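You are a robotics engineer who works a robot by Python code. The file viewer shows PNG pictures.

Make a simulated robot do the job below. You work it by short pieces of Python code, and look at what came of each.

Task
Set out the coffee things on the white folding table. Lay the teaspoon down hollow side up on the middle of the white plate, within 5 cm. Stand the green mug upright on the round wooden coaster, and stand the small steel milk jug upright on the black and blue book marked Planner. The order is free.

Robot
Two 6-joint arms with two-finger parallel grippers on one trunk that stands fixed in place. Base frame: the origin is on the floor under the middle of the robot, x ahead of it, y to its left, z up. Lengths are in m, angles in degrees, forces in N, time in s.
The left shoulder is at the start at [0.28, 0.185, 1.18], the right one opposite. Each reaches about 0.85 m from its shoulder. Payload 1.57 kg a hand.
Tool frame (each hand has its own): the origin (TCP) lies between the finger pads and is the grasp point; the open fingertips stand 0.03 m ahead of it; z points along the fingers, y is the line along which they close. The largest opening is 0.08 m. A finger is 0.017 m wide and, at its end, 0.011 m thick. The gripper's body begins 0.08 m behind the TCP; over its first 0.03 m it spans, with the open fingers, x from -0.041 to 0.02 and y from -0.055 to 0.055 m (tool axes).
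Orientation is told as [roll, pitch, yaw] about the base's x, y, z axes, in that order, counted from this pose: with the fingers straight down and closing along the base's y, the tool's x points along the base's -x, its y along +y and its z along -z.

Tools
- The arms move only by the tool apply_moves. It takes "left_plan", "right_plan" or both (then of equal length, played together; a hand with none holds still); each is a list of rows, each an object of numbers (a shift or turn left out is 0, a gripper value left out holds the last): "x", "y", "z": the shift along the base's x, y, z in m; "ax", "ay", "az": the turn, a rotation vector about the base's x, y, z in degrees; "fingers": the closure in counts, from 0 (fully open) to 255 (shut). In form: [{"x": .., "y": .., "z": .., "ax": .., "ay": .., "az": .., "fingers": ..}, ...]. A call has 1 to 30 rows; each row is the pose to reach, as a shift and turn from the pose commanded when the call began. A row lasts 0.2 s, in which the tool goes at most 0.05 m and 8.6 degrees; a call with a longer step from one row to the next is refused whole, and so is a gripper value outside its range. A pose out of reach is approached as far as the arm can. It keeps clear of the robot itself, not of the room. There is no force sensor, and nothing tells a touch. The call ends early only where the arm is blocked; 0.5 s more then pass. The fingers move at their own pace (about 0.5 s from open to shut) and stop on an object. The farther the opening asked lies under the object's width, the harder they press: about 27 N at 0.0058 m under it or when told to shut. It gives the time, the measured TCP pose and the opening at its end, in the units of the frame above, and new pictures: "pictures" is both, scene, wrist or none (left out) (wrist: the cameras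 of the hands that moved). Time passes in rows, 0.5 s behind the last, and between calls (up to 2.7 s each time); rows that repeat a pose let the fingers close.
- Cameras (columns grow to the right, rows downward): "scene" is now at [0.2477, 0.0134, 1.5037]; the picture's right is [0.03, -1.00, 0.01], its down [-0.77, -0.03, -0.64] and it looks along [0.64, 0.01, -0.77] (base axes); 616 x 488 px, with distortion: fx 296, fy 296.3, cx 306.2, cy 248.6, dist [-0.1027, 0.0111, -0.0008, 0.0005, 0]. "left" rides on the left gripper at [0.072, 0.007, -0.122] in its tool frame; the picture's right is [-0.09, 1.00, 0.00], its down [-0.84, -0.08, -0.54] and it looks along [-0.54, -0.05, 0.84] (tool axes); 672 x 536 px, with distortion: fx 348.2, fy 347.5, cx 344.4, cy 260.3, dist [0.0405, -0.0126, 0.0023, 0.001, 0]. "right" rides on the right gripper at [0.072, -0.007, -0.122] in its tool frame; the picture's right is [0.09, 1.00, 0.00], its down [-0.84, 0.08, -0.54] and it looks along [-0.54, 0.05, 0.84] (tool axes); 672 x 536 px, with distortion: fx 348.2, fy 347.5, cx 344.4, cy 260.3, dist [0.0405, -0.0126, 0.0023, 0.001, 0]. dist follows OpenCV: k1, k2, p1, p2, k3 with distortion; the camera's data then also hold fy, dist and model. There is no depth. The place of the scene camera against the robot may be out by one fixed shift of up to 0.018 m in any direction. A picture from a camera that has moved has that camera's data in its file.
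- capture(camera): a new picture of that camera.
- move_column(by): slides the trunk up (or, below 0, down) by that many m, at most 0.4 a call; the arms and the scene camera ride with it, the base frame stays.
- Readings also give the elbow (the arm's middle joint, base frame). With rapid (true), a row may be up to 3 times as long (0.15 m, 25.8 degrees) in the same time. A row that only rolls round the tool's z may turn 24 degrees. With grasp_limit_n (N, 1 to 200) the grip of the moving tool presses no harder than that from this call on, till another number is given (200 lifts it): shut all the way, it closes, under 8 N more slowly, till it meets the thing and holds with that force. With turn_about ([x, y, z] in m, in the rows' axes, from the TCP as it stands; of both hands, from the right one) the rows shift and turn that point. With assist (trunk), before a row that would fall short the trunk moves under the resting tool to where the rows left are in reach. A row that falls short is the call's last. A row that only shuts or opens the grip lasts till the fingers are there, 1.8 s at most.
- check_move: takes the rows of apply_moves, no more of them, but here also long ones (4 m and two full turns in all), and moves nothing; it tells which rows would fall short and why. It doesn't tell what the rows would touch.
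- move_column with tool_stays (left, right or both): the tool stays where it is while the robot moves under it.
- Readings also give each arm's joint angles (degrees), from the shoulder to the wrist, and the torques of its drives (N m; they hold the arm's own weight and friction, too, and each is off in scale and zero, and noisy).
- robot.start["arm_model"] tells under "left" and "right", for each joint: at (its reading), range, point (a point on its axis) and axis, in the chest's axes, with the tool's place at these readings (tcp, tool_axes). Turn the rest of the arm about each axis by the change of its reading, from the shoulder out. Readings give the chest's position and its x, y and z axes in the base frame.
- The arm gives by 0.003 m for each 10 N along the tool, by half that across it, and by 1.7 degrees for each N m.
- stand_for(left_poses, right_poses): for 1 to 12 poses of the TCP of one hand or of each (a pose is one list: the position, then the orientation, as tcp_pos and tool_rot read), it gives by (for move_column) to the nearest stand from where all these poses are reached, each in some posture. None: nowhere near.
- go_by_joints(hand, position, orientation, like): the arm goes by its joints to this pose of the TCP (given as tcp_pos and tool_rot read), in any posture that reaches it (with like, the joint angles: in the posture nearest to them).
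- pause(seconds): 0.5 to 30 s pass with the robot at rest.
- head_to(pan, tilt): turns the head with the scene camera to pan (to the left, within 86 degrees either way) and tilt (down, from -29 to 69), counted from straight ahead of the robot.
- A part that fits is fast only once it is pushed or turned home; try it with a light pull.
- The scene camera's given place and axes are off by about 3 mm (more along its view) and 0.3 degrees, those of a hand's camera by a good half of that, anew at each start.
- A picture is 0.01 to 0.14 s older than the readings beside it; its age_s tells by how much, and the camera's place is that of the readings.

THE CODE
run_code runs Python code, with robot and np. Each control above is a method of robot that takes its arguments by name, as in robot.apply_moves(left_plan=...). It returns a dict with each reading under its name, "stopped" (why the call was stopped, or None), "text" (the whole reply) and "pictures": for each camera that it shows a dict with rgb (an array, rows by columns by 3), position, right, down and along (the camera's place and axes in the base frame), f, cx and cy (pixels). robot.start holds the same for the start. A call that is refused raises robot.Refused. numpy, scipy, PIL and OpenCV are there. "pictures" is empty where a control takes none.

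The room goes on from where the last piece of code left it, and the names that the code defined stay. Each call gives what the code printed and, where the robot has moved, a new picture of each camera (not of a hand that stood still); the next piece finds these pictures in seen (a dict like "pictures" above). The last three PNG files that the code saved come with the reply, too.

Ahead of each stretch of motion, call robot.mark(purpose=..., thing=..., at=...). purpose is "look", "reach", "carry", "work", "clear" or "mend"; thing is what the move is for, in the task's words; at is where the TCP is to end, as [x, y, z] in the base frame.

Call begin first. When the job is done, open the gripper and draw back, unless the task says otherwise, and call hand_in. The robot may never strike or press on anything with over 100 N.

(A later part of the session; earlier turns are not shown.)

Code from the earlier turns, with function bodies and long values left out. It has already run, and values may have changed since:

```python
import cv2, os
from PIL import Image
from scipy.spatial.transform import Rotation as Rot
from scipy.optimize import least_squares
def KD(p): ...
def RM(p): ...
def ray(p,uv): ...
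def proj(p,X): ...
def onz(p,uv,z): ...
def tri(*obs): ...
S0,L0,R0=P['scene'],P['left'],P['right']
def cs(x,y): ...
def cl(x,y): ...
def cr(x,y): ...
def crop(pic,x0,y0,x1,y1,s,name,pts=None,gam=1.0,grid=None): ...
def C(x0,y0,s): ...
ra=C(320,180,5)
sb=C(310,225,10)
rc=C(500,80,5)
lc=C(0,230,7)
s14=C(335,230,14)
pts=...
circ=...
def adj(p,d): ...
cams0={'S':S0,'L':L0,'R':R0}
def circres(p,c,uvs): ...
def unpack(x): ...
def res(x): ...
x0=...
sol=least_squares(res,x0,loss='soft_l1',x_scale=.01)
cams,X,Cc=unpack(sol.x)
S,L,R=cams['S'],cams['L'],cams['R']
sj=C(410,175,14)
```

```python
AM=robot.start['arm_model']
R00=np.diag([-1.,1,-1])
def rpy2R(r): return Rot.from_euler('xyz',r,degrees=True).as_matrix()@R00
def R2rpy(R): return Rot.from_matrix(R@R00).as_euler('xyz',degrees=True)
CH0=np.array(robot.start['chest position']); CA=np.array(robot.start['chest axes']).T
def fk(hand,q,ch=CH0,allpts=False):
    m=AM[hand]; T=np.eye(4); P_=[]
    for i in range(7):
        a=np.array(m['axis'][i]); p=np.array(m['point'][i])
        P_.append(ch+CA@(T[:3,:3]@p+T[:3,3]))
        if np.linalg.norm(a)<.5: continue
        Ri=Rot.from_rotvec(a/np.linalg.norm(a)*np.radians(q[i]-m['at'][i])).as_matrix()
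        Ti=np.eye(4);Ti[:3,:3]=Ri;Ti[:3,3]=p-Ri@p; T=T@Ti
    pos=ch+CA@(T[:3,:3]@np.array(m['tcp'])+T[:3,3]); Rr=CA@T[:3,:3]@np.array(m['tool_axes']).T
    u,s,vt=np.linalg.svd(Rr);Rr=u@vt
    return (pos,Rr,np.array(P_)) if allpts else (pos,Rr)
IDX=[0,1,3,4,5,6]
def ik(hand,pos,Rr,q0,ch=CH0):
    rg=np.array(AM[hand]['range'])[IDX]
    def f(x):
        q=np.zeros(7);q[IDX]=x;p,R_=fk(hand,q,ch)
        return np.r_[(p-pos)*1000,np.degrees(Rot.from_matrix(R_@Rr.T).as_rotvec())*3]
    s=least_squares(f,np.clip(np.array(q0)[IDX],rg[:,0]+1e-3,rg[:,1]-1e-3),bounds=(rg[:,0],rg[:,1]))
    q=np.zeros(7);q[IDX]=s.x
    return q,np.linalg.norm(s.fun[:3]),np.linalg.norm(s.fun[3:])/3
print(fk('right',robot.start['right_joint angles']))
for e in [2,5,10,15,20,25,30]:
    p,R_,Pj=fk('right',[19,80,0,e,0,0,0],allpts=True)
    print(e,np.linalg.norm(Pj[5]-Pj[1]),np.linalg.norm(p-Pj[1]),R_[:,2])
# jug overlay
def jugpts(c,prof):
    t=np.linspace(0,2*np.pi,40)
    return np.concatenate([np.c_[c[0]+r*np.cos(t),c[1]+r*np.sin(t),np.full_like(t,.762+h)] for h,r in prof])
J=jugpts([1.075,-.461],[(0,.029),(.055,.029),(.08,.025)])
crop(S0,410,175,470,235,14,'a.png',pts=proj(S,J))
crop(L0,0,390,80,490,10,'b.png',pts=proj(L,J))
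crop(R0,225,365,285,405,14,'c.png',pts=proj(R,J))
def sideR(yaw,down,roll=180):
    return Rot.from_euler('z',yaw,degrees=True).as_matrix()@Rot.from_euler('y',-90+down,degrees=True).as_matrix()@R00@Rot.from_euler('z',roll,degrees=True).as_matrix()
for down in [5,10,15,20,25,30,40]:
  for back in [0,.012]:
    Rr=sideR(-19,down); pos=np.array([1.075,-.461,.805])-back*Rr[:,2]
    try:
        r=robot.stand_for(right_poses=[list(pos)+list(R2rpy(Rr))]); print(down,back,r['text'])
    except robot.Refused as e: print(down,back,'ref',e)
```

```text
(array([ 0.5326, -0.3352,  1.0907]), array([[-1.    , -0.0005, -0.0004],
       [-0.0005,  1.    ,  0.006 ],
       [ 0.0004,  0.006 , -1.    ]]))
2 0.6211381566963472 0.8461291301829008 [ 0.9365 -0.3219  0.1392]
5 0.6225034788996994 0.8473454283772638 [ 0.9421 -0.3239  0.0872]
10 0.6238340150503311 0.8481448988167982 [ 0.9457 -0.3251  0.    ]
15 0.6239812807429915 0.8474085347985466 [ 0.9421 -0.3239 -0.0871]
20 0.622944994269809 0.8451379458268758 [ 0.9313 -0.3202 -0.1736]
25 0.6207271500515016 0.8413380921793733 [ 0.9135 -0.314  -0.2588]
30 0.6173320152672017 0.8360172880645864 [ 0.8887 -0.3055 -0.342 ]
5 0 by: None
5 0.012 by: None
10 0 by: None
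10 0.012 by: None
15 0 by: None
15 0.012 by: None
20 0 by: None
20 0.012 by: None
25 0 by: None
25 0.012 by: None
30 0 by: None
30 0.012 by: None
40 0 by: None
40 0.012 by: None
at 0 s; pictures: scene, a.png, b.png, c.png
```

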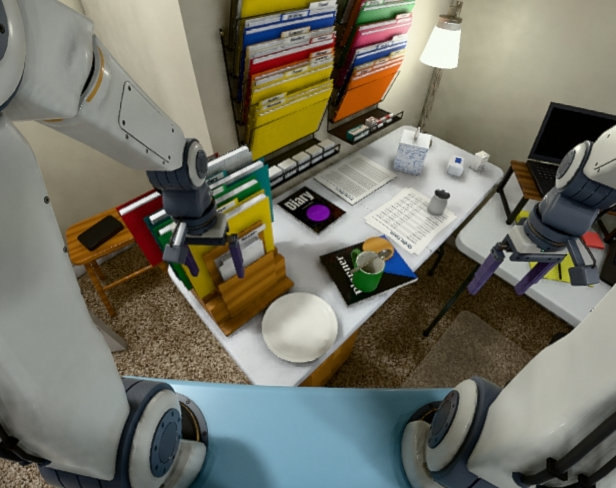

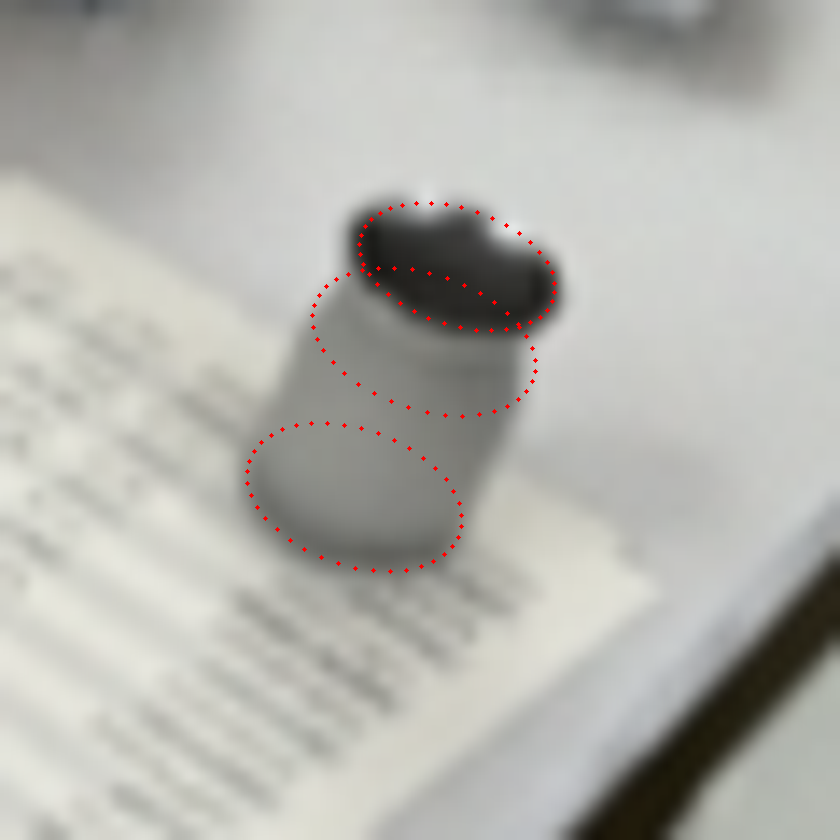

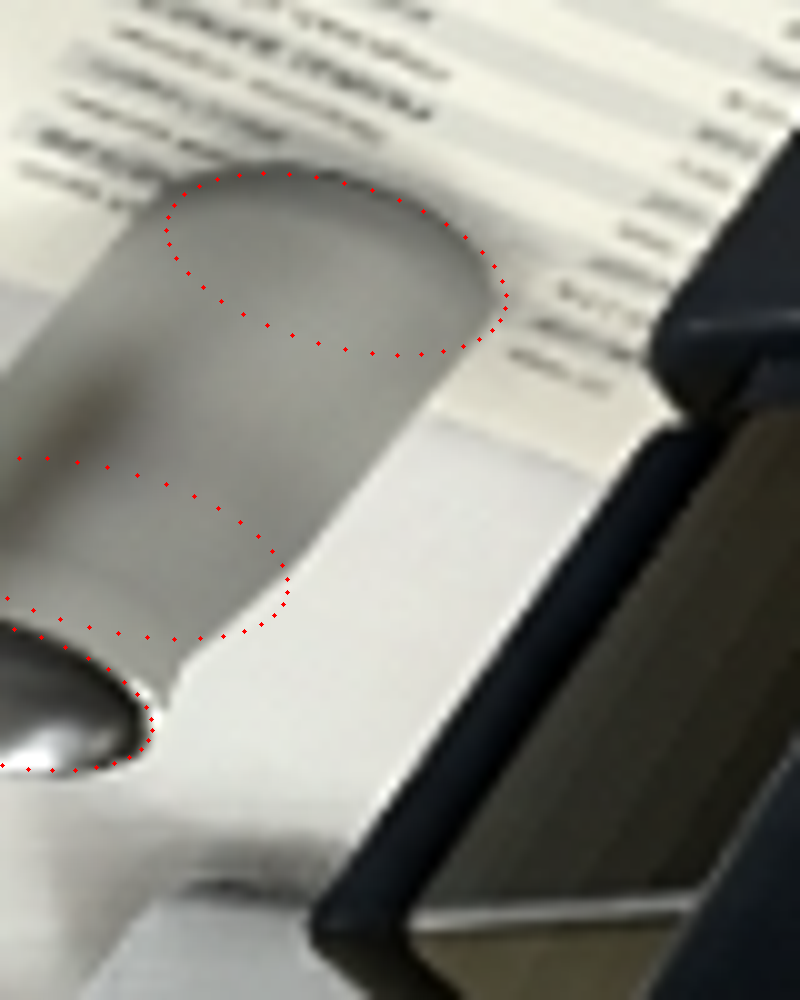

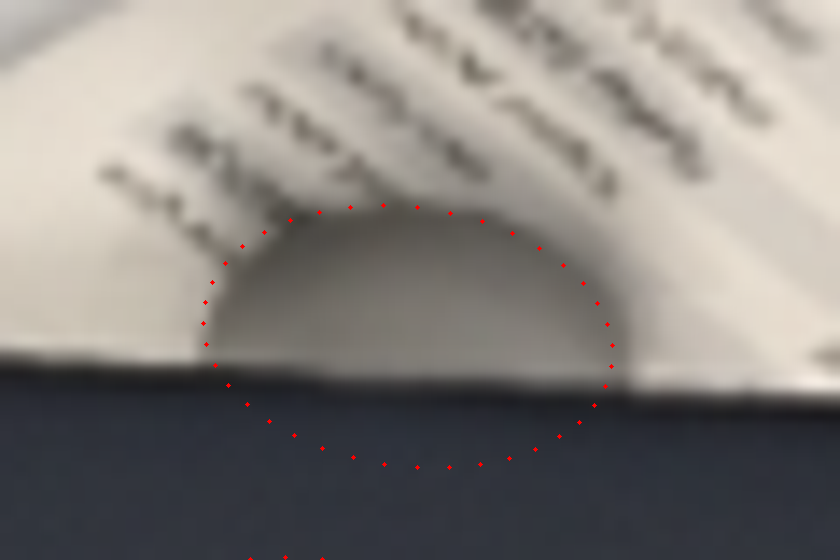

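```python
JUG=np.array([1.075,-.461,.805])
def sf(pos,Rr):
    try: return robot.stand_for(right_poses=[list(map(float,pos))+list(map(float,R2rpy(Rr)))])['by']
    except robot.Refused as e: return 'ref '+str(e)
for roll in [0,160,-160]:
  for down in [10,20,30]:
    out=[]
    for back in [0,.012,.02,.03,.05,.08]:
        Rr=sideR(-19.2,down,roll); pos=JUG-back*Rr[:,2]
        out.append(sf(pos,Rr))
    print(roll,down,out)
```

```text
0 10 [None, None, None, -0.3, -0.3, -0.3]
0 20 [None, None, None, None, -0.3, -0.2]
0 30 [None, None, None, None, None, -0.2]
160 10 [None, None, None, -0.3, -0.3, -0.3]
160 20 [None, None, None, None, -0.3, -0.2]
160 30 [None, None, None, None, None, -0.2]
-160 10 [None, None, None, -0.3, -0.3, -0.3]
-160 20 [None, None, None, None, -0.3, -0.2]
-160 30 [None, None, None, None, None, -0.2]
at 0 s; pictures: scene
```

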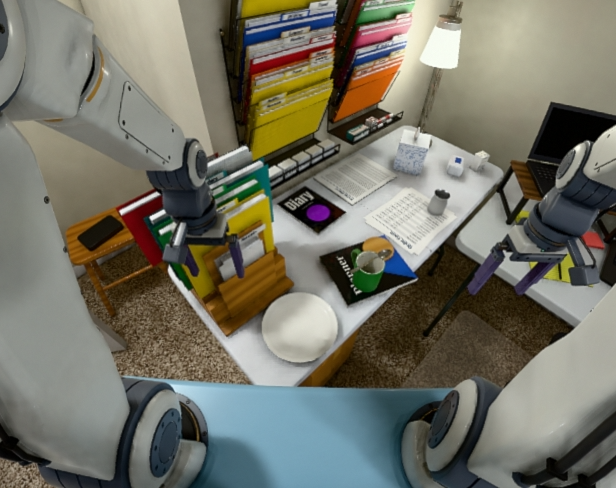

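```python
st=robot.start
def rowto(p0,R0_,p,Rr,f=None):
    d=np.array(p)-p0; a=np.degrees(Rot.from_matrix(Rr@R0_.T).as_rotvec())
    r=dict(x=float(d[0]),y=float(d[1]),z=float(d[2]),ax=float(a[0]),ay=float(a[1]),az=float(a[2]))
    if f is not None: r['fingers']=float(f)
    return r
p0=np.array(st['right_tcp_pos']); Rr0=rpy2R(st['right_tool_rot'])
for down in [10]:
  for back in [.05,.03,.02,.012,0,-.02]:
    Rr=sideR(-19.2,down,0); pos=JUG-back*Rr[:,2]+[0,0,.32]
    r=robot.check_move(right_plan=[rowto(p0,Rr0,pos,Rr)])
    print(back,r['text'])
```

```text
0.05 right hand would fall short: row 1 (row 1: joint 4 at its end (1 is at the shoulder); short by 0.087 m and 14.0 degrees; another posture of the arm reaches the last pose; with assist the robot looks for a place from which the rows are in reach)
0.03 right hand would fall short: row 1 (row 1: joint 4 at its end (1 is at the shoulder); short by 0.081 m and 13.0 degrees; another posture of the arm reaches the last pose; with assist the robot looks for a place from which the rows are in reach)
0.02 right hand would fall short: row 1 (row 1: joint 4 at its end (1 is at the shoulder); short by 0.072 m and 11.0 degrees; another posture of the arm reaches the last pose; with assist the robot looks for a place from which the rows are in reach)
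0.012 right hand would fall short: row 1 (row 1: joint 4 at its end (1 is at the shoulder); short by 0.061 m and 9.0 degrees; another posture of the arm reaches the last pose; with assist the robot looks for a place from which the rows are in reach)
0 right hand would fall short: row 1 (row 1: joint 4 at its end (1 is at the shoulder); short by 0.057 m and 9.0 degrees; another posture of the arm reaches the last pose; with assist the robot looks for a place from which the rows are in reach)
-0.02 right hand would fall short: row 1 (row 1: the arm is stretched; short by 0.022 m and 3.0 degrees; no clear posture reaches the last pose from here; with assist the robot looks for a place from which the rows are in reach)
at 0 s; pictures: scene
```

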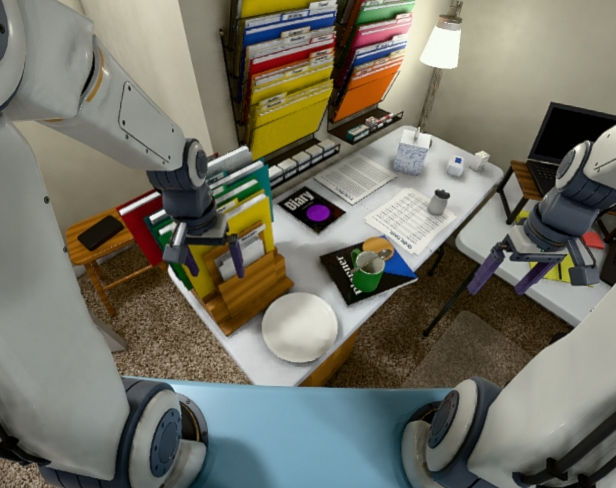

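```python
from scipy.interpolate import CubicSpline, PchipInterpolator
from scipy.spatial.transform import RotationSpline, Slerp
cmd={'p':np.array(st['right_tcp_pos'],float),'R':rpy2R(st['right_tool_rot']),'f':0.}
last=st
def cnt(w): return 255*(1-w/.08)
def timeparam(Ps,Rs,v=.04,w=8.0,acc=2.5,nmin=2):
    dp=np.linalg.norm(np.diff(Ps,axis=0),axis=1); da=np.degrees((Rs[1:]*Rs[:-1].inv()).magnitude())
    c=np.r_[0,np.cumsum(np.maximum(dp/v,da/w)+1e-9)]; Lc=c[-1]
    a=min(acc,Lc); n=max(nmin,int(np.ceil(Lc+a)))
    a=min(acc,n/2); tt=np.linspace(0,n,2001); vel=np.clip(np.minimum(tt,n-tt)/a,0,1)
    s=np.cumsum(vel); s=s/s[-1]*Lc
    return np.interp(np.interp(np.arange(1,n+1),tt,s),c,np.arange(len(c)))
def sample(Ps,Rs,idx):
    sl=Slerp(np.arange(len(Ps)),Rs)
    return [(np.array([np.interp(i,np.arange(len(Ps)),Ps[:,k]) for k in range(3)]),sl(min(i,len(Ps)-1)).as_matrix()) for i in idx]
def bez(ctrl,n=200):
    ctrl=np.array(ctrl,float); t=np.linspace(0,1,n)[:,None,None]; B=np.repeat(ctrl[None],n,0)
    while B.shape[1]>1: B=(1-t)*B[:,:-1]+t*B[:,1:]
    return B[:,0]
def path(ctrl,R1=None,rot_span=(0,1),**kw):
    Ps=bez([cmd['p']]+list(ctrl)); R1=cmd['R'] if R1 is None else R1
    s=np.r_[0,np.cumsum(np.linalg.norm(np.diff(Ps,axis=0),axis=1)+1e-9)]; s/=s[-1]
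    u=np.clip((s-rot_span[0])/(rot_span[1]-rot_span[0]),0,1)
    Rs=Slerp([0,1],Rot.from_matrix([cmd['R'],R1]))(u)
    return sample(Ps,Rs,timeparam(Ps,Rs,**kw))
def mkrows(poses,f=None):
    rows=[]
    for i,(p,Rr) in enumerate(poses):
        fi=None if f is None else (f[i] if hasattr(f,'__len__') else f)
        rows.append(rowto(cmd['p'],cmd['R'],p,Rr,fi))
    return rows
def run(poses,f=None,**kw):
    global last
    rows=mkrows(poses,f)
    r=robot.apply_moves(right_plan=rows,**kw); last=r
    cmd['p'],cmd['R']=np.array(poses[-1][0]),poses[-1][1]
    if 'fingers' in rows[-1]: cmd['f']=rows[-1]['fingers']
    print(len(rows),'rows; stopped:',r['stopped']); print(r['text'])
    print('err',np.array(r['right_tcp_pos'])-cmd['p'],np.degrees(Rot.from_matrix(rpy2R(r['right_tool_rot'])@cmd['R'].T).as_rotvec()))
    return r
Rsp=rpy2R([0,0,118.7])
tgt=np.array([.737,-.158,.96])
ps=path([[.70,-.19,1.06],tgt],Rsp)
print(len(ps),robot.check_move(right_plan=mkrows(ps))['text'])
robot.mark(purpose='reach',thing='teaspoon',at=[.737,-.158,.898])
n=len(ps)
r=run(ps,f=[cnt(.028)*min(1,(i+1)/(n*.6)) for i in range(n)])
```

```text
18 every row is in reach
18 rows; stopped: None
time: 4.9
left_tcp_pos: [0.5802, 0.1851, 1.0542]
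left_tool_rot: [-0.1, -0.1, 0.0]
left_grip_width: 0.0799
left_joint angles: [-1.5, 11.5, 0.0, 132.6, -0.5, 35.8, 2.0]
left_joint torques: [-0.65, -7.05, -0.18, -4.41, -0.01, -0.09, -0.05]
left_elbow: [0.3849, 0.1846, 1.4951]
right_tcp_pos: [0.7376, -0.1591, 0.9595]
right_tool_rot: [-0.1, 0.1, 118.6]
right_grip_width: 0.0277
right_joint angles: [-2.3, 43.9, 0.0, 98.9, 0.4, 37.0, -116.7]
right_joint torques: [0.56, -14.42, -0.21, -3.71, -0.04, -0.07, -0.01]
right_elbow: [0.536, -0.1765, 1.3902]
right joints allow a turn about the tool's z of: [280.0, -50.0]
trunk travel left (down, up): [-0.775, 0.215]
chest position: [0.2794, 0.0085, 1.1809]
chest axes: [[1.0, 0.0, 0.0001], [0.0, 1.0, -0.007], [-0.0001, 0.007, 1.0]]
head pan, tilt: [1.8, 50.5]
err [ 0.0006 -0.0011 -0.0005] [-0.0398 -0.1357 -0.0999]
at 5 s; pictures: scene, right
```

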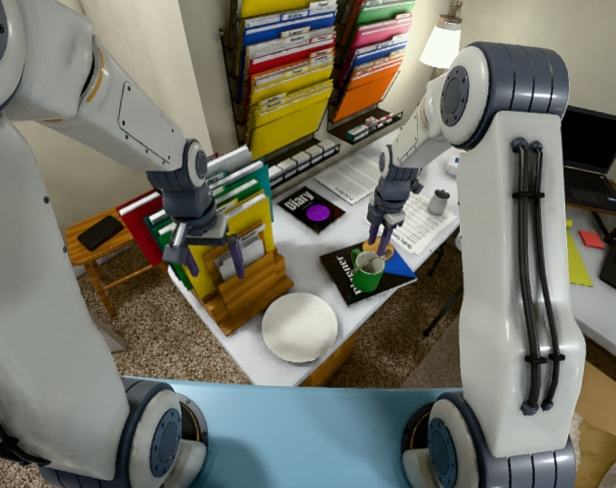

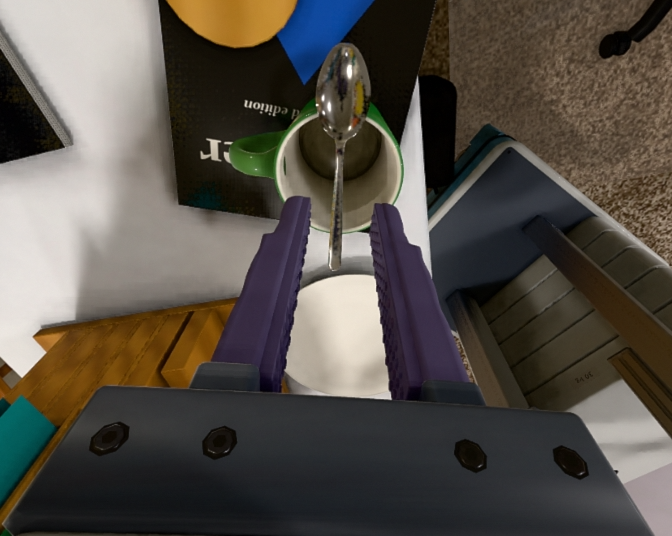

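```python
R1=seen['right']; S1=seen['scene']
print({k:v for k,v in R1.items() if k!='rgb'})
crop(R1,220,30,440,290,4,'a.png',gam=.8)
crop(R1,300,35,390,165,9,'b.png',gam=.8)
crop(R1,400,100,672,536,2,'c.png',gam=.6)
```

```text
{'position': array([ 0.7784, -0.2185,  1.0808]), 'right': array([-0.8291, -0.559 ,  0.    ]), 'down': array([-0.4714,  0.6991,  0.5377]), 'along': array([-0.3007,  0.4457, -0.8431]), 'f': 348.2, 'cx': 344.4, 'cy': 260.3, 'fy': 347.5, 'dist': array([ 0.0405, -0.0126,  0.0023,  0.001 ,  0.    ]), 'model': 'radial', 'age_s': 0.043}
at 5 s; pictures: a.png, b.png, c.png
```

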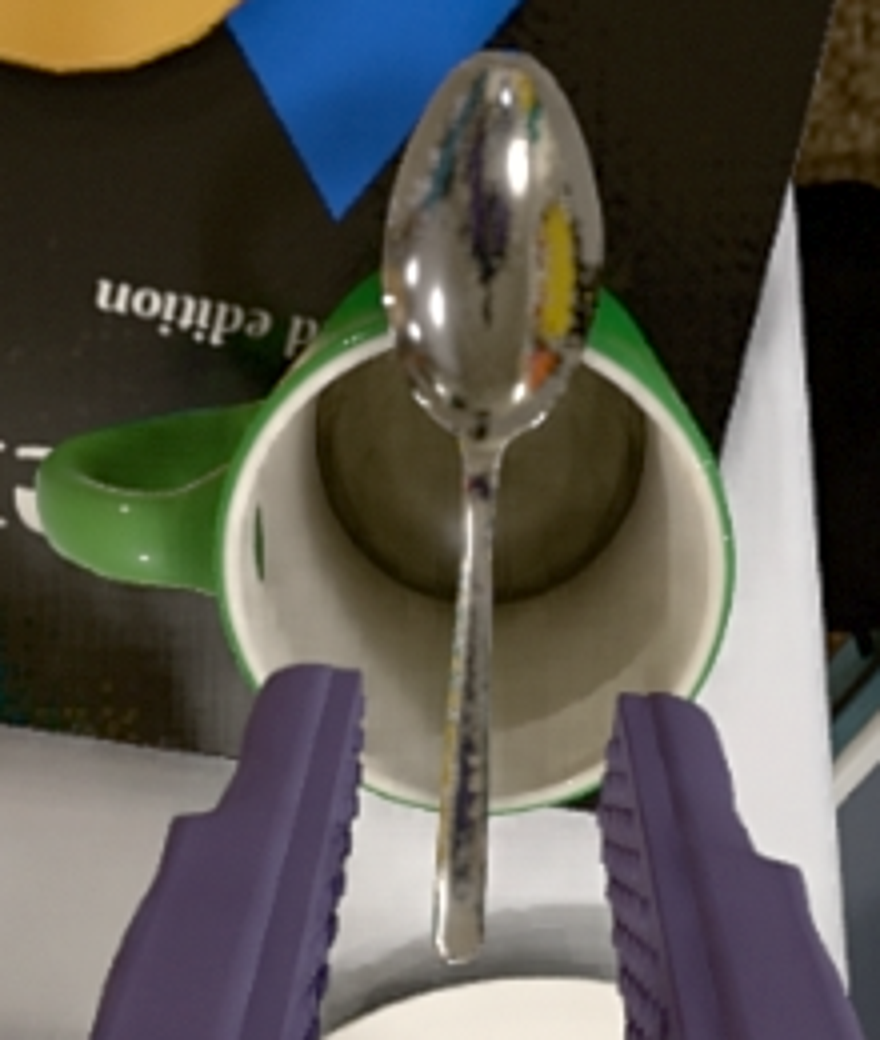

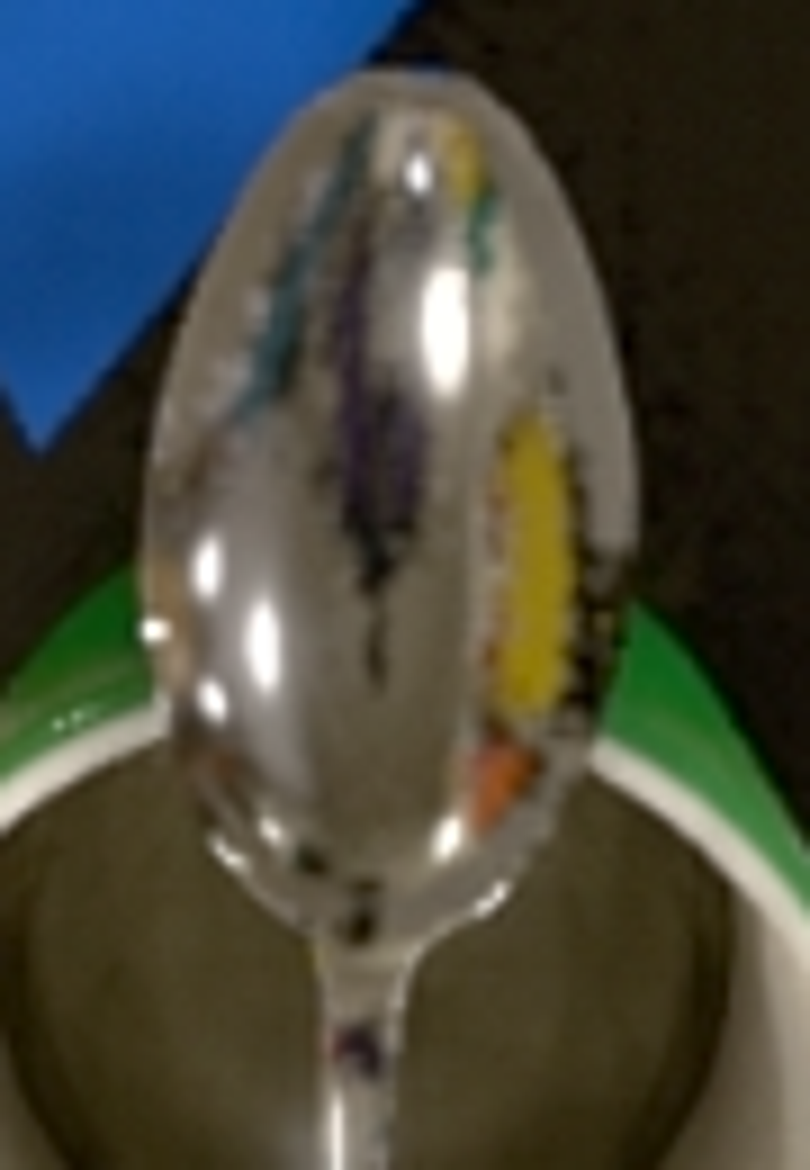

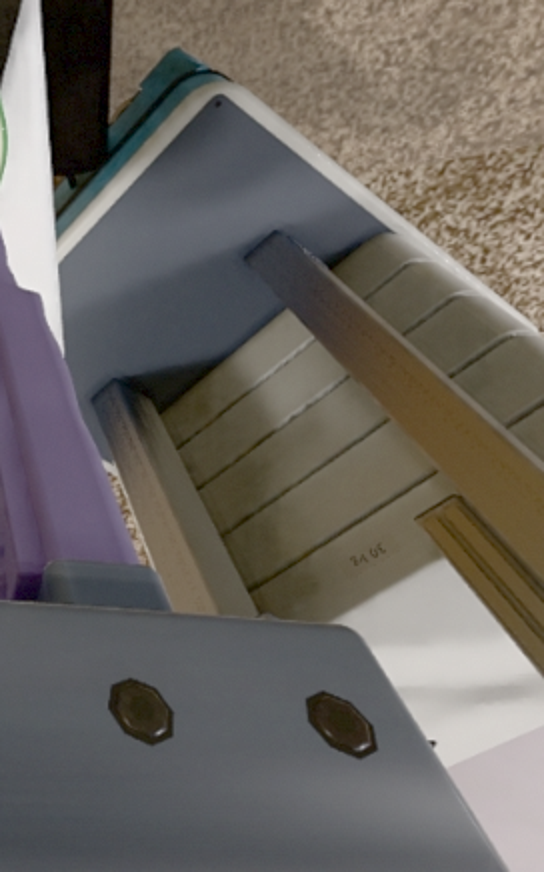

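```python
r1=C(220,30,4)
def adjc(p,d):
    q=dict(p); M=RM(p).T; M2=M@Rot.from_rotvec(d[3:6]).as_matrix()
    q['position']=np.array(p['position'])+M@d[:3]
    q['right'],q['down'],q['along']=M2[:,0],M2[:,1],M2[:,2]
    return q
cams0['R1']=R1
pts['hend']['R1']=r1(456,962)
pts['apex']={'R':ra(520,543),'R1':r1(338,219)}
pts['bleft']={'S':sb(95,315),'R1':(178,205)}
pts['tip']={'S':s14(790,300),'R':ra(458,742),'L':lc(65,765),'R1':r1(498,50)}
pts['neck']={'R':ra(628,695),'L':lc(268,645),'R1':r1(482,445)}
circ['mug'][0]['R1']=[r1(*p) for p in [(388,340),(320,378),(260,445),(228,530),(228,600),(258,680),(380,792),(420,804),(510,806),(585,786),(700,672),(726,580),(715,490),(660,405),(590,355)]]
circ['coaster'][0]['R1']=[r1(*p) for p in [(5,58),(70,70),(140,60),(200,32),(238,3)]]
def unpack(x):
    cams={}
    for k in cams0:
        cams[k]=adj(cams0[k],x[:6]) if k[0]=='S' else adjc(cams0[k],x[6:12] if k[0]=='L' else x[12:18])
    X=x[18:18+3*len(pts)].reshape(-1,3); Cc=x[18+3*len(pts):].reshape(-1,4)
    return cams,X,Cc
def res(x):
    cams,X,Cc=unpack(x); r=[]; D=dict(zip(pts,X))
    r+=list(x[:3]/.010)+list(x[3:6]/np.radians(.3))
    for i in(1,2): r+=list(x[6*i:6*i+3]/.002)+list(x[6*i+3:6*i+6]/np.radians(.2))
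    for (n,o),Xi in zip(pts.items(),X):
        for k,uv in o.items(): r+=list((proj(cams[k],Xi)[0]-uv)/(1.5 if n in('tip','neck') else .7))
    for (n,(o,_)),c in zip(circ.items(),Cc):
        for k,uvs in o.items(): r+=list(np.array(circres(cams[k],c,np.array(uvs)))/.9)
    for n in D:
        if n in('bright','bfar','P','apex','bleft'): r.append((D[n][2]-D['bnear'][2])/.0007)
        if n in('pap2','pap3'): r.append((D[n][2]-D['pap1'][2])/.001)
    return np.array(r)
def solve():
    x0=np.r_[np.zeros(18),np.concatenate([tri(*[(cams0[k],uv) for k,uv in o.items()])[0] for o in pts.values()]),np.concatenate([c[1] for c in circ.values()])]
    sol=least_squares(res,x0,loss='soft_l1',x_scale=.01)
    cams,X,Cc=unpack(sol.x)
    print(sol.x[:18].reshape(3,6)); print(np.std(sol.fun))
    for n,Xi in zip(pts,X): print(n,Xi)
    for n,c in zip(circ,Cc): print(n,c)
    return sol,cams,dict(zip(pts,X)),dict(zip(circ,Cc))
sol,cams,PX,CX=solve()
# handle profile: centre line seen from the left camera, cut with the spoon's vertical plane
a,b=PX['hend'],PX['tip']; u=(b-a)*[1,1,0]; Ls=np.linalg.norm(u); u/=Ls; nrm=np.array([-u[1],u[0],0])
print('len',Ls,'dir',np.degrees(np.arctan2(u[1],u[0])))
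for p in [(640,338),(580,385),(520,432),(450,492),(380,548),(320,597),(270,643)]:
    o,d=ray(cams['L'],lc(*p)); Xp=o+d*((a-o)@nrm)/(d@nrm); print(round((Xp-a)@u,4),Xp)
for p in [(456,940),(465,800),(472,650),(480,520)]:
    print(onz(cams['R1'],r1(*p),.874))
print('width',np.linalg.norm(onz(cams['R1'],r1(455,650),.874)-onz(cams['R1'],r1(492,650),.874)))
tp=np.array(last['right_tcp_pos']);tR=rpy2R(last['right_tool_rot'])
ft=np.array([tp+tR@[sx*.0085,sy*.01385,.03] for sx in(1,-1) for sy in(1,-1)])
print(proj(cams['R1'],ft),proj(R1,ft),r1(361,670),r1(620,693))
```

```text
[[ 0.0068 -0.0046  0.0022 -0.0025 -0.0012 -0.0032]
 [ 0.0004  0.0003 -0.0005 -0.0002  0.      0.    ]
 [ 0.0015  0.0006  0.0013 -0.0008  0.0015 -0.0007]]
0.6171338258003779
bnear [ 0.6592 -0.1013  0.7746]
bright [ 0.7586 -0.3187  0.7747]
bfar [ 0.9317 -0.2401  0.7744]
pap1 [ 0.8531 -0.3439  0.7647]
pap2 [ 1.021  -0.1829  0.7647]
pap3 [ 0.9974 -0.1853  0.7647]
wood [0.7316 0.0532 0.7603]
hend [ 0.7033 -0.0966  0.8711]
P [ 0.694  -0.13    0.7746]
apex [ 0.7849 -0.175   0.7746]
bleft [ 0.8309 -0.0209  0.7747]
tip [ 0.7746 -0.2166  0.8801]
neck [ 0.7513 -0.1765  0.8792]
mug [ 0.7387 -0.1564  0.8718  0.038 ]
coaster [ 0.8641 -0.2112  0.7819  0.0501]
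plate [0.5955 0.0287 0.7812 0.1003]
len 0.13961583311999948 dir -59.286508792441836
-0.0025 [ 0.702  -0.0945  0.8734]
0.015 [ 0.711  -0.1095  0.8714]
0.0332 [ 0.7203 -0.1251  0.8694]
0.0444 [ 0.726  -0.1347  0.876 ]
0.064 [ 0.736  -0.1516  0.8757]
0.0791 [ 0.7437 -0.1646  0.8771]
0.0799 [ 0.7441 -0.1653  0.8872]
[ 0.7069 -0.1021  0.874 ]
[ 0.7209 -0.1263  0.874 ]
[ 0.7344 -0.1489  0.874 ]
[ 0.7447 -0.1665  0.874 ]
width 0.005767612002772538
[[373.5251 201.1765]
 [313.6122 195.8802]
 [368.622  233.4448]
 [311.9426 228.7163]] [[376.9146 203.1938]
 [317.5209 198.0205]
 [371.9166 235.1237]
 [315.6987 230.4912]] (309.875, 197.125) (374.625, 202.875)
at 5 s; pictures: none, as the robot has not moved
```

```python
Rsp=rpy2R([0,0,120.6])
g=np.array([.7376,-.1545,.8985])
ps=path([g+[0,0,.03],g],Rsp,rot_span=(0,.6),v=.02,acc=2)
robot.mark(purpose='reach',thing='teaspoon',at=list(map(float,g)))
f=[cmd['f']]*len(ps)+[cmd['f'],255]
ps=ps+[ps[-1]]*2
r=run(ps,f=f,grasp_limit_n=12)
```

```text
8 rows; stopped: None
time: 8.1
left_tcp_pos: [0.5802, 0.1851, 1.0542]
left_tool_rot: [-0.1, -0.1, 0.0]
left_grip_width: 0.0799
left_joint angles: [-1.5, 11.5, 0.0, 132.6, -0.5, 35.8, 2.0]
left_joint torques: [-0.7, -6.98, -0.29, -4.49, -0.04, -0.09, -0.06]
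left_elbow: [0.3849, 0.1846, 1.4951]
right_tcp_pos: [0.7357, -0.1547, 0.8984]
right_tool_rot: [0.0, 0.3, 120.7]
right_grip_width: 0.0053
right_joint angles: [-2.8, 51.8, 0.0, 98.4, 0.3, 29.7, -118.1]
right_joint torques: [-0.21, -15.71, -0.24, -2.96, 0.0, -0.03, 0.03]
right_elbow: [0.56, -0.1698, 1.3557]
right joints allow a turn about the tool's z of: [290.0, -50.0]
trunk travel left (down, up): [-0.775, 0.215]
chest position: [0.2794, 0.0085, 1.1809]
chest axes: [[1.0, 0.0, 0.0002], [0.0, 1.0, -0.007], [-0.0002, 0.007, 1.0]]
head pan, tilt: [1.8, 50.5]
err [-0.0019 -0.0002 -0.0001] [-0.2581 -0.1529  0.1   ]
at 8 s; pictures: scene, right
```

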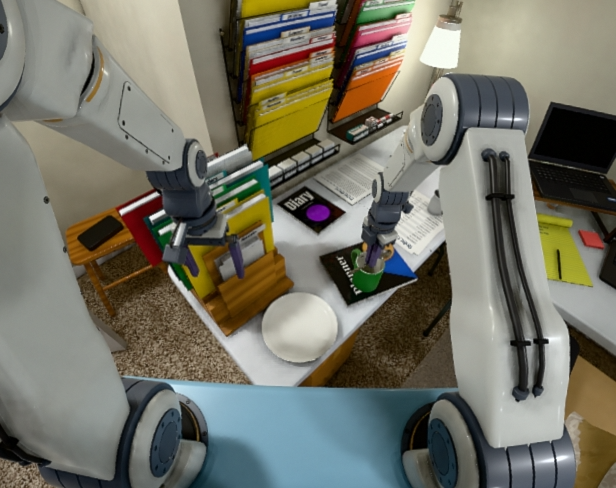

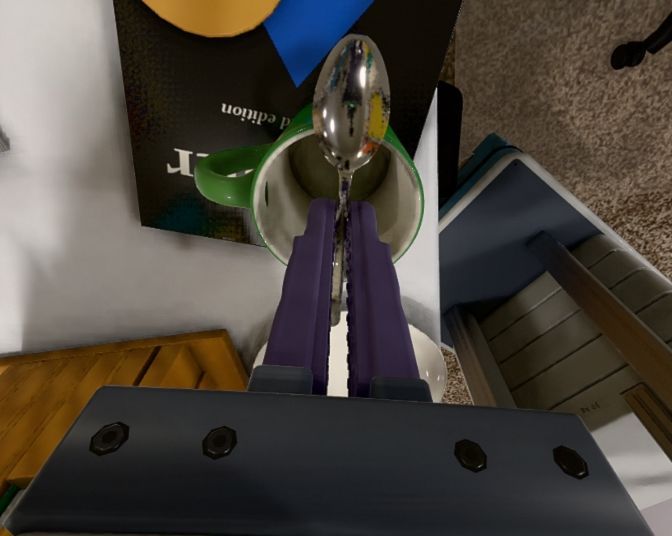

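```python
R2=seen['right']
tgt=np.array([.596,.028,.822])
ps=path([cmd['p']+[0,0,.075],[.60,.022,.97],tgt],v=.035,acc=3)
for p,_ in ps: print(p, round(np.linalg.norm(p[:2]-[.7387,-.1564]),3))
print(robot.check_move(right_plan=mkrows(ps))['text'])
robot.mark(purpose='carry',thing='teaspoon',at=[.596,.028,.80])
r=run(ps)
```

```text
[ 0.7374 -0.1542  0.9039] 0.003
[ 0.7337 -0.1495  0.9186] 0.008
[ 0.7211 -0.1334  0.9354] 0.029
[ 0.7024 -0.1093  0.9447] 0.059
[ 0.6828 -0.0841  0.9465] 0.091
[ 0.6633 -0.059   0.9422] 0.123
[ 0.6446 -0.035   0.9325] 0.154
[ 0.6274 -0.0129  0.9169] 0.182
[0.613  0.0058 0.8954] 0.205
[0.6025 0.0193 0.8684] 0.222
[0.5976 0.0259 0.8431] 0.231
[0.5962 0.0277 0.8273] 0.233
[0.596 0.028 0.822] 0.233
every row is in reach
13 rows; stopped: None
time: 11.1
left_tcp_pos: [0.5802, 0.1851, 1.0543]
left_tool_rot: [-0.1, -0.1, 0.0]
left_grip_width: 0.0799
left_joint angles: [-1.6, 11.5, 0.0, 132.6, -0.5, 35.8, 2.0]
left_joint torques: [-0.67, -6.68, -0.3, -4.55, -0.01, -0.08, -0.05]
left_elbow: [0.3788, 0.1808, 1.4946]
right_tcp_pos: [0.5955, 0.0258, 0.82]
right_tool_rot: [0.1, -0.1, 120.7]
right_grip_width: 0.0055
right_joint angles: [-32.9, 57.6, 0.0, 113.6, 2.2, 8.6, -89.9]
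right_joint torques: [0.33, -14.09, -0.19, -1.81, -0.03, 0.11, 0.0]
right_elbow: [0.5284, -0.0238, 1.3253]
right joints allow a turn about the tool's z of: [260.0, -90.0]
trunk travel left (down, up): [-0.775, 0.215]
chest position: [0.2794, 0.0086, 1.1809]
chest axes: [[1.0, 0.0, 0.0001], [0.0, 1.0, -0.0071], [-0.0001, 0.0071, 1.0]]
head pan, tilt: [1.8, 50.5]
err [-0.0005 -0.0022 -0.002 ] [0.0351 0.137  0.1001]
at 11 s; pictures: scene, right
```

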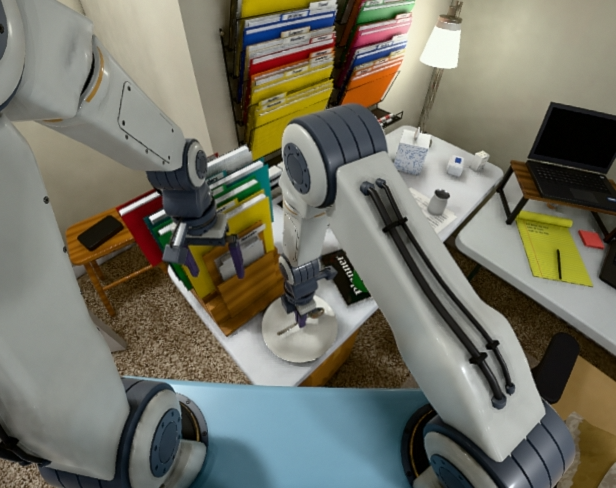

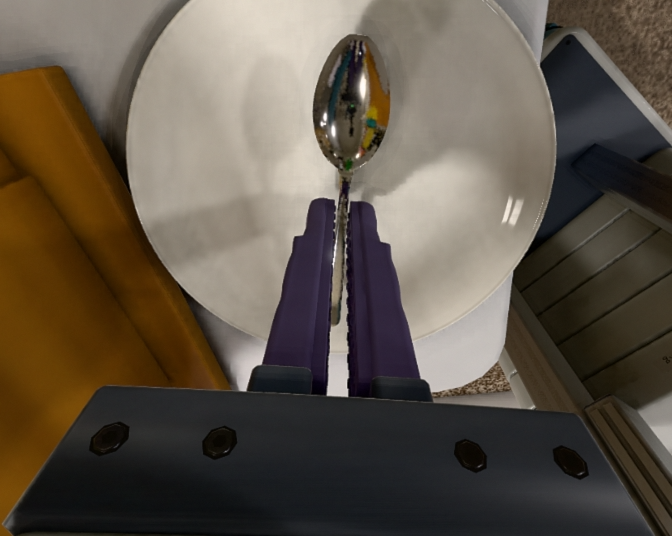

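```python
R3=seen['right']; S3=seen['scene']
from scipy.ndimage import map_coordinates, gaussian_filter
def edgepts(pic,cam,c,rng=5,step=6,thr=4,mask=None,chan=None):
    im=np.asarray(pic['rgb']).astype(float); im=gaussian_filter(im,(.6,.6,0))
    t=np.radians(np.arange(0,360,step)); out=[]
    f=lambda t,r:proj(cam,np.c_[c[0]+r*np.cos(t),c[1]+r*np.sin(t),np.full_like(t,c[2])])
    p=f(t,c[3]); q=f(t+.01,c[3]); e=q-p; e/=np.linalg.norm(e,axis=1)[:,None]; nn=np.c_[e[:,1],-e[:,0]]
    s=np.arange(-rng,rng+.01,.25)
    for pi,ni in zip(p,nn):
        if not(rng<pi[0]<im.shape[1]-rng and rng<pi[1]<im.shape[0]-rng): continue
        if mask and not mask(pi): continue
        xy=pi+s[:,None]*ni
        v=np.array([map_coordinates(im[...,k],[xy[:,1],xy[:,0]],order=1) for k in range(3)]).T
        gr=np.linalg.norm(np.gradient(v,axis=0),axis=1)*4; i=np.argmax(gr)
        if gr[i]>thr and 0<i<len(s)-1: out.append(tuple(xy[i]))
    return out
cams0['R3']=R3
dR=sol.x[12:18]; c3=adjc(R3,dR)
e3=edgepts(R3,c3,CX['plate'],rng=7,mask=lambda p:not(255<p[0]<420 and p[1]>200))
circ['plate'][0]['R3']=e3
circ['plate'][0]['L']=edgepts(L0,cams['L'],CX['plate'],rng=3,step=12,mask=lambda p:not(p[0]>222 and p[1]>203))
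cams0['R2']=R2
pts['apex']['R2']=(296.5,86.5); pts['bleft']['R2']=(141,226)
crop(R3,100,0,600,420,2,'a.png',pts=e3)
crop(R2,100,0,480,300,3,'b.png',pts=[pts['apex']['R2'],pts['bleft']['R2']],gam=.7)
sol,cams,PX,CX=solve()
for uv in [(512,280),(505,340),(497,365),(470,383),(435,394)]: print(onz(cams['R3'],uv,.763))
crop(R3,400,200,672,536,3,'c.png',gam=.7)
```

```text
[[ 0.0081 -0.0046  0.0009 -0.0028 -0.0006 -0.0022]
 [ 0.0005  0.0006 -0.0007  0.0006  0.0009 -0.0004]
 [-0.0006  0.0009  0.0026 -0.0003  0.0083 -0.0002]]
0.6107638278980195
bnear [ 0.659  -0.1004  0.7753]
bright [ 0.7581 -0.3172  0.7753]
bfar [ 0.9307 -0.2383  0.7751]
pap1 [ 0.8511 -0.3418  0.7666]
pap2 [ 1.0182 -0.1812  0.7666]
pap3 [ 0.9948 -0.1837  0.7666]
wood [0.7299 0.0533 0.7632]
hend [ 0.7034 -0.0962  0.8711]
P [ 0.6938 -0.1291  0.7753]
apex [ 0.785  -0.1743  0.7752]
bleft [ 0.8299 -0.0213  0.7753]
tip [ 0.7748 -0.2155  0.8799]
neck [ 0.7515 -0.1757  0.8794]
mug [ 0.7388 -0.1558  0.8719  0.0378]
coaster [ 0.8634 -0.21    0.7825  0.0498]
plate [0.5945 0.0289 0.7828 0.0996]
[0.4759 0.0111 0.763 ]
[0.4382 0.0483 0.763 ]
[0.4227 0.069  0.763 ]
[0.4235 0.0951 0.763 ]
[0.4358 0.1209 0.763 ]
at 11 s; pictures: a.png, b.png, c.png
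```

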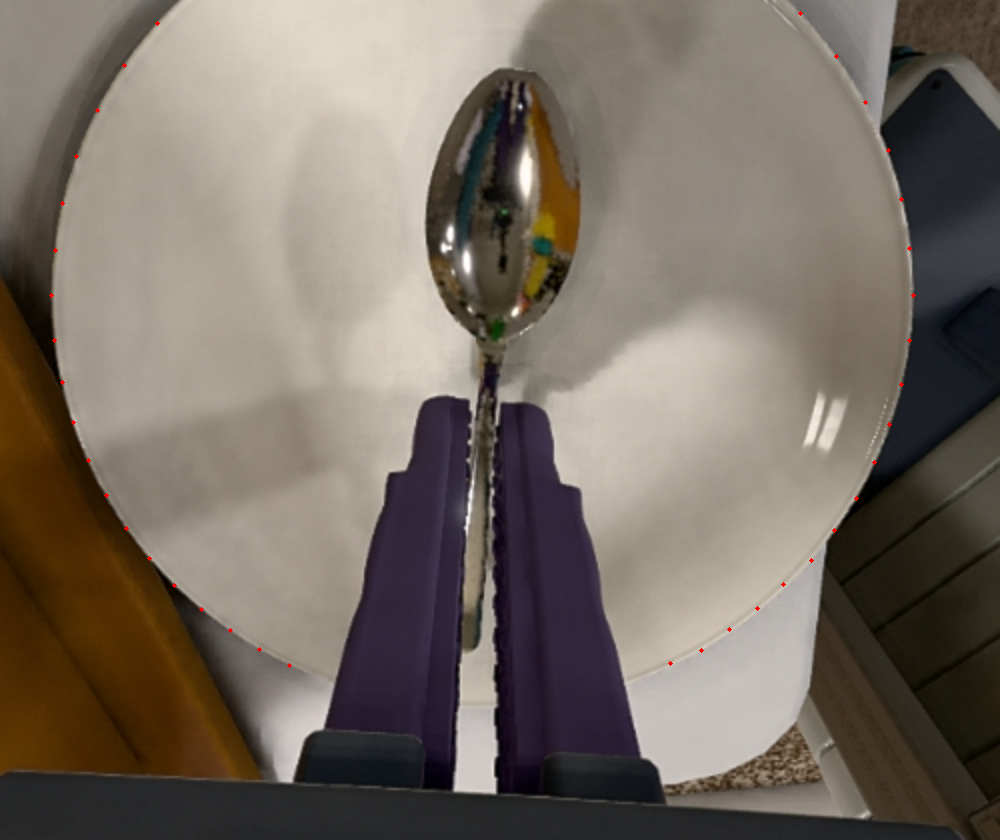

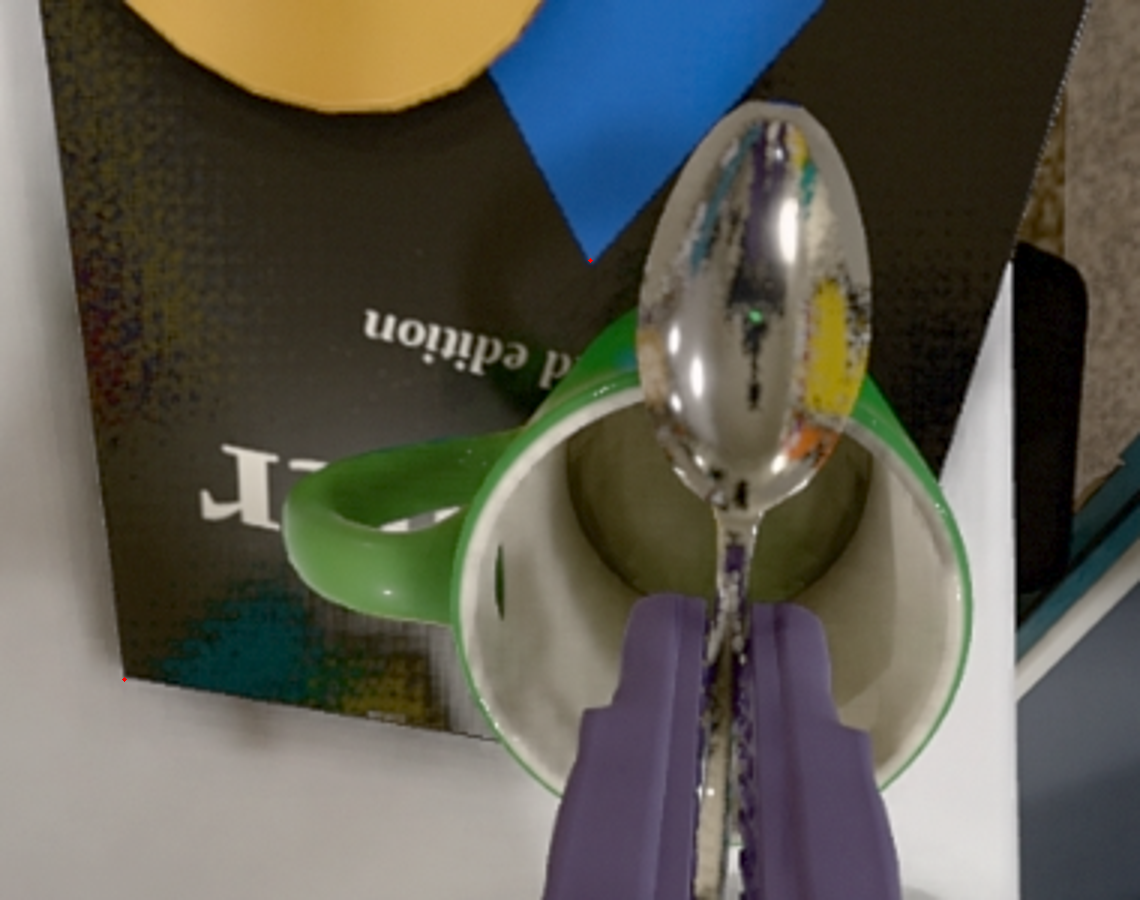

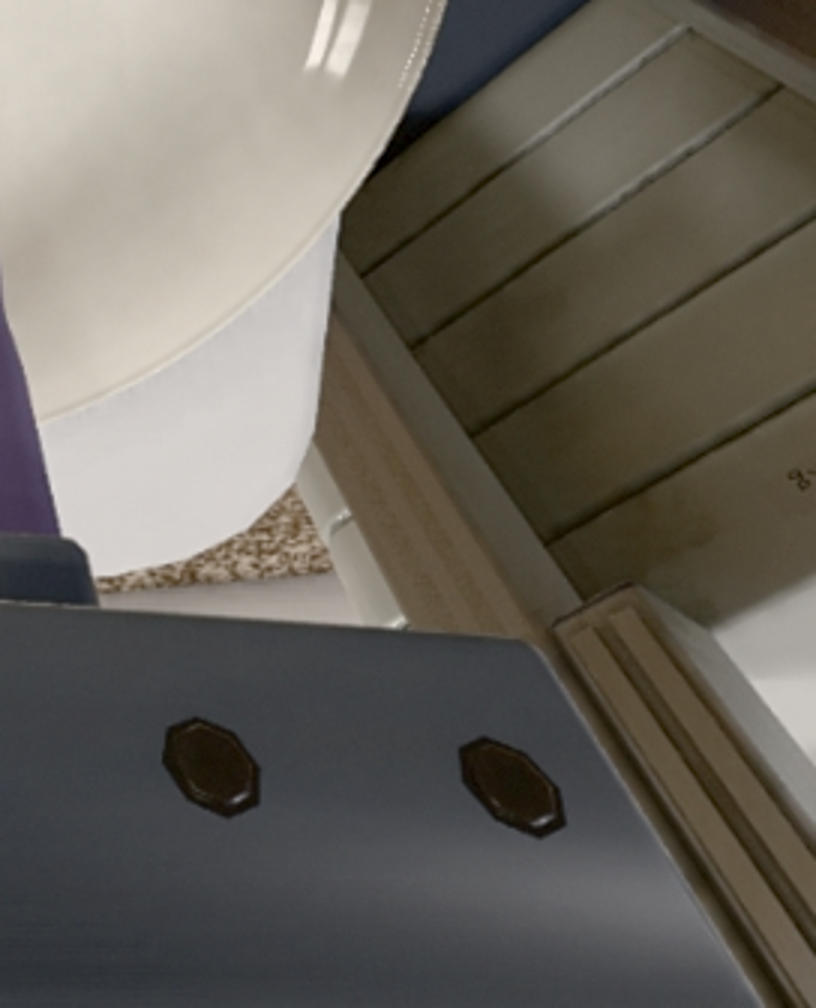

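```python
tgt=np.array([.596,.029,.8035])
ps=path([tgt],v=.008,acc=1.5)
robot.mark(purpose='carry',thing='teaspoon',at=list(map(float,tgt)))
r=run(ps,pictures='wrist')
R4=r['pictures']['right']
crop(R4,200,0,520,360,3,'a.png',gam=1.3)
```

```text
4 rows; stopped: None
time: 12.3
left_tcp_pos: [0.5803, 0.1851, 1.0542]
left_tool_rot: [-0.1, -0.1, 0.0]
left_grip_width: 0.0799
left_joint angles: [-1.6, 11.5, 0.0, 132.6, -0.5, 35.8, 2.0]
left_joint torques: [-0.68, -6.96, -0.24, -4.46, -0.04, -0.08, -0.06]
left_elbow: [0.3788, 0.1808, 1.4946]
right_tcp_pos: [0.5958, 0.0281, 0.8023]
right_tool_rot: [0.1, -0.1, 120.7]
right_grip_width: 0.0055
right_joint angles: [-33.1, 60.7, 0.0, 111.8, 2.4, 7.3, -90.0]
right_joint torques: [0.55, -14.33, -0.25, -1.57, 0.02, -0.05, 0.0]
right_elbow: [0.5346, -0.0191, 1.3114]
right joints allow a turn about the tool's z of: [260.0, -90.0]
trunk travel left (down, up): [-0.775, 0.215]
chest position: [0.2795, 0.0086, 1.1809]
chest axes: [[1.0, 0.0, 0.0001], [0.0, 1.0, -0.0071], [-0.0001, 0.0071, 1.0]]
head pan, tilt: [1.8, 50.5]
err [-0.0002 -0.0009 -0.0012] [0.0351 0.137  0.1001]
at 12 s; pictures: scene, right, a.png
```

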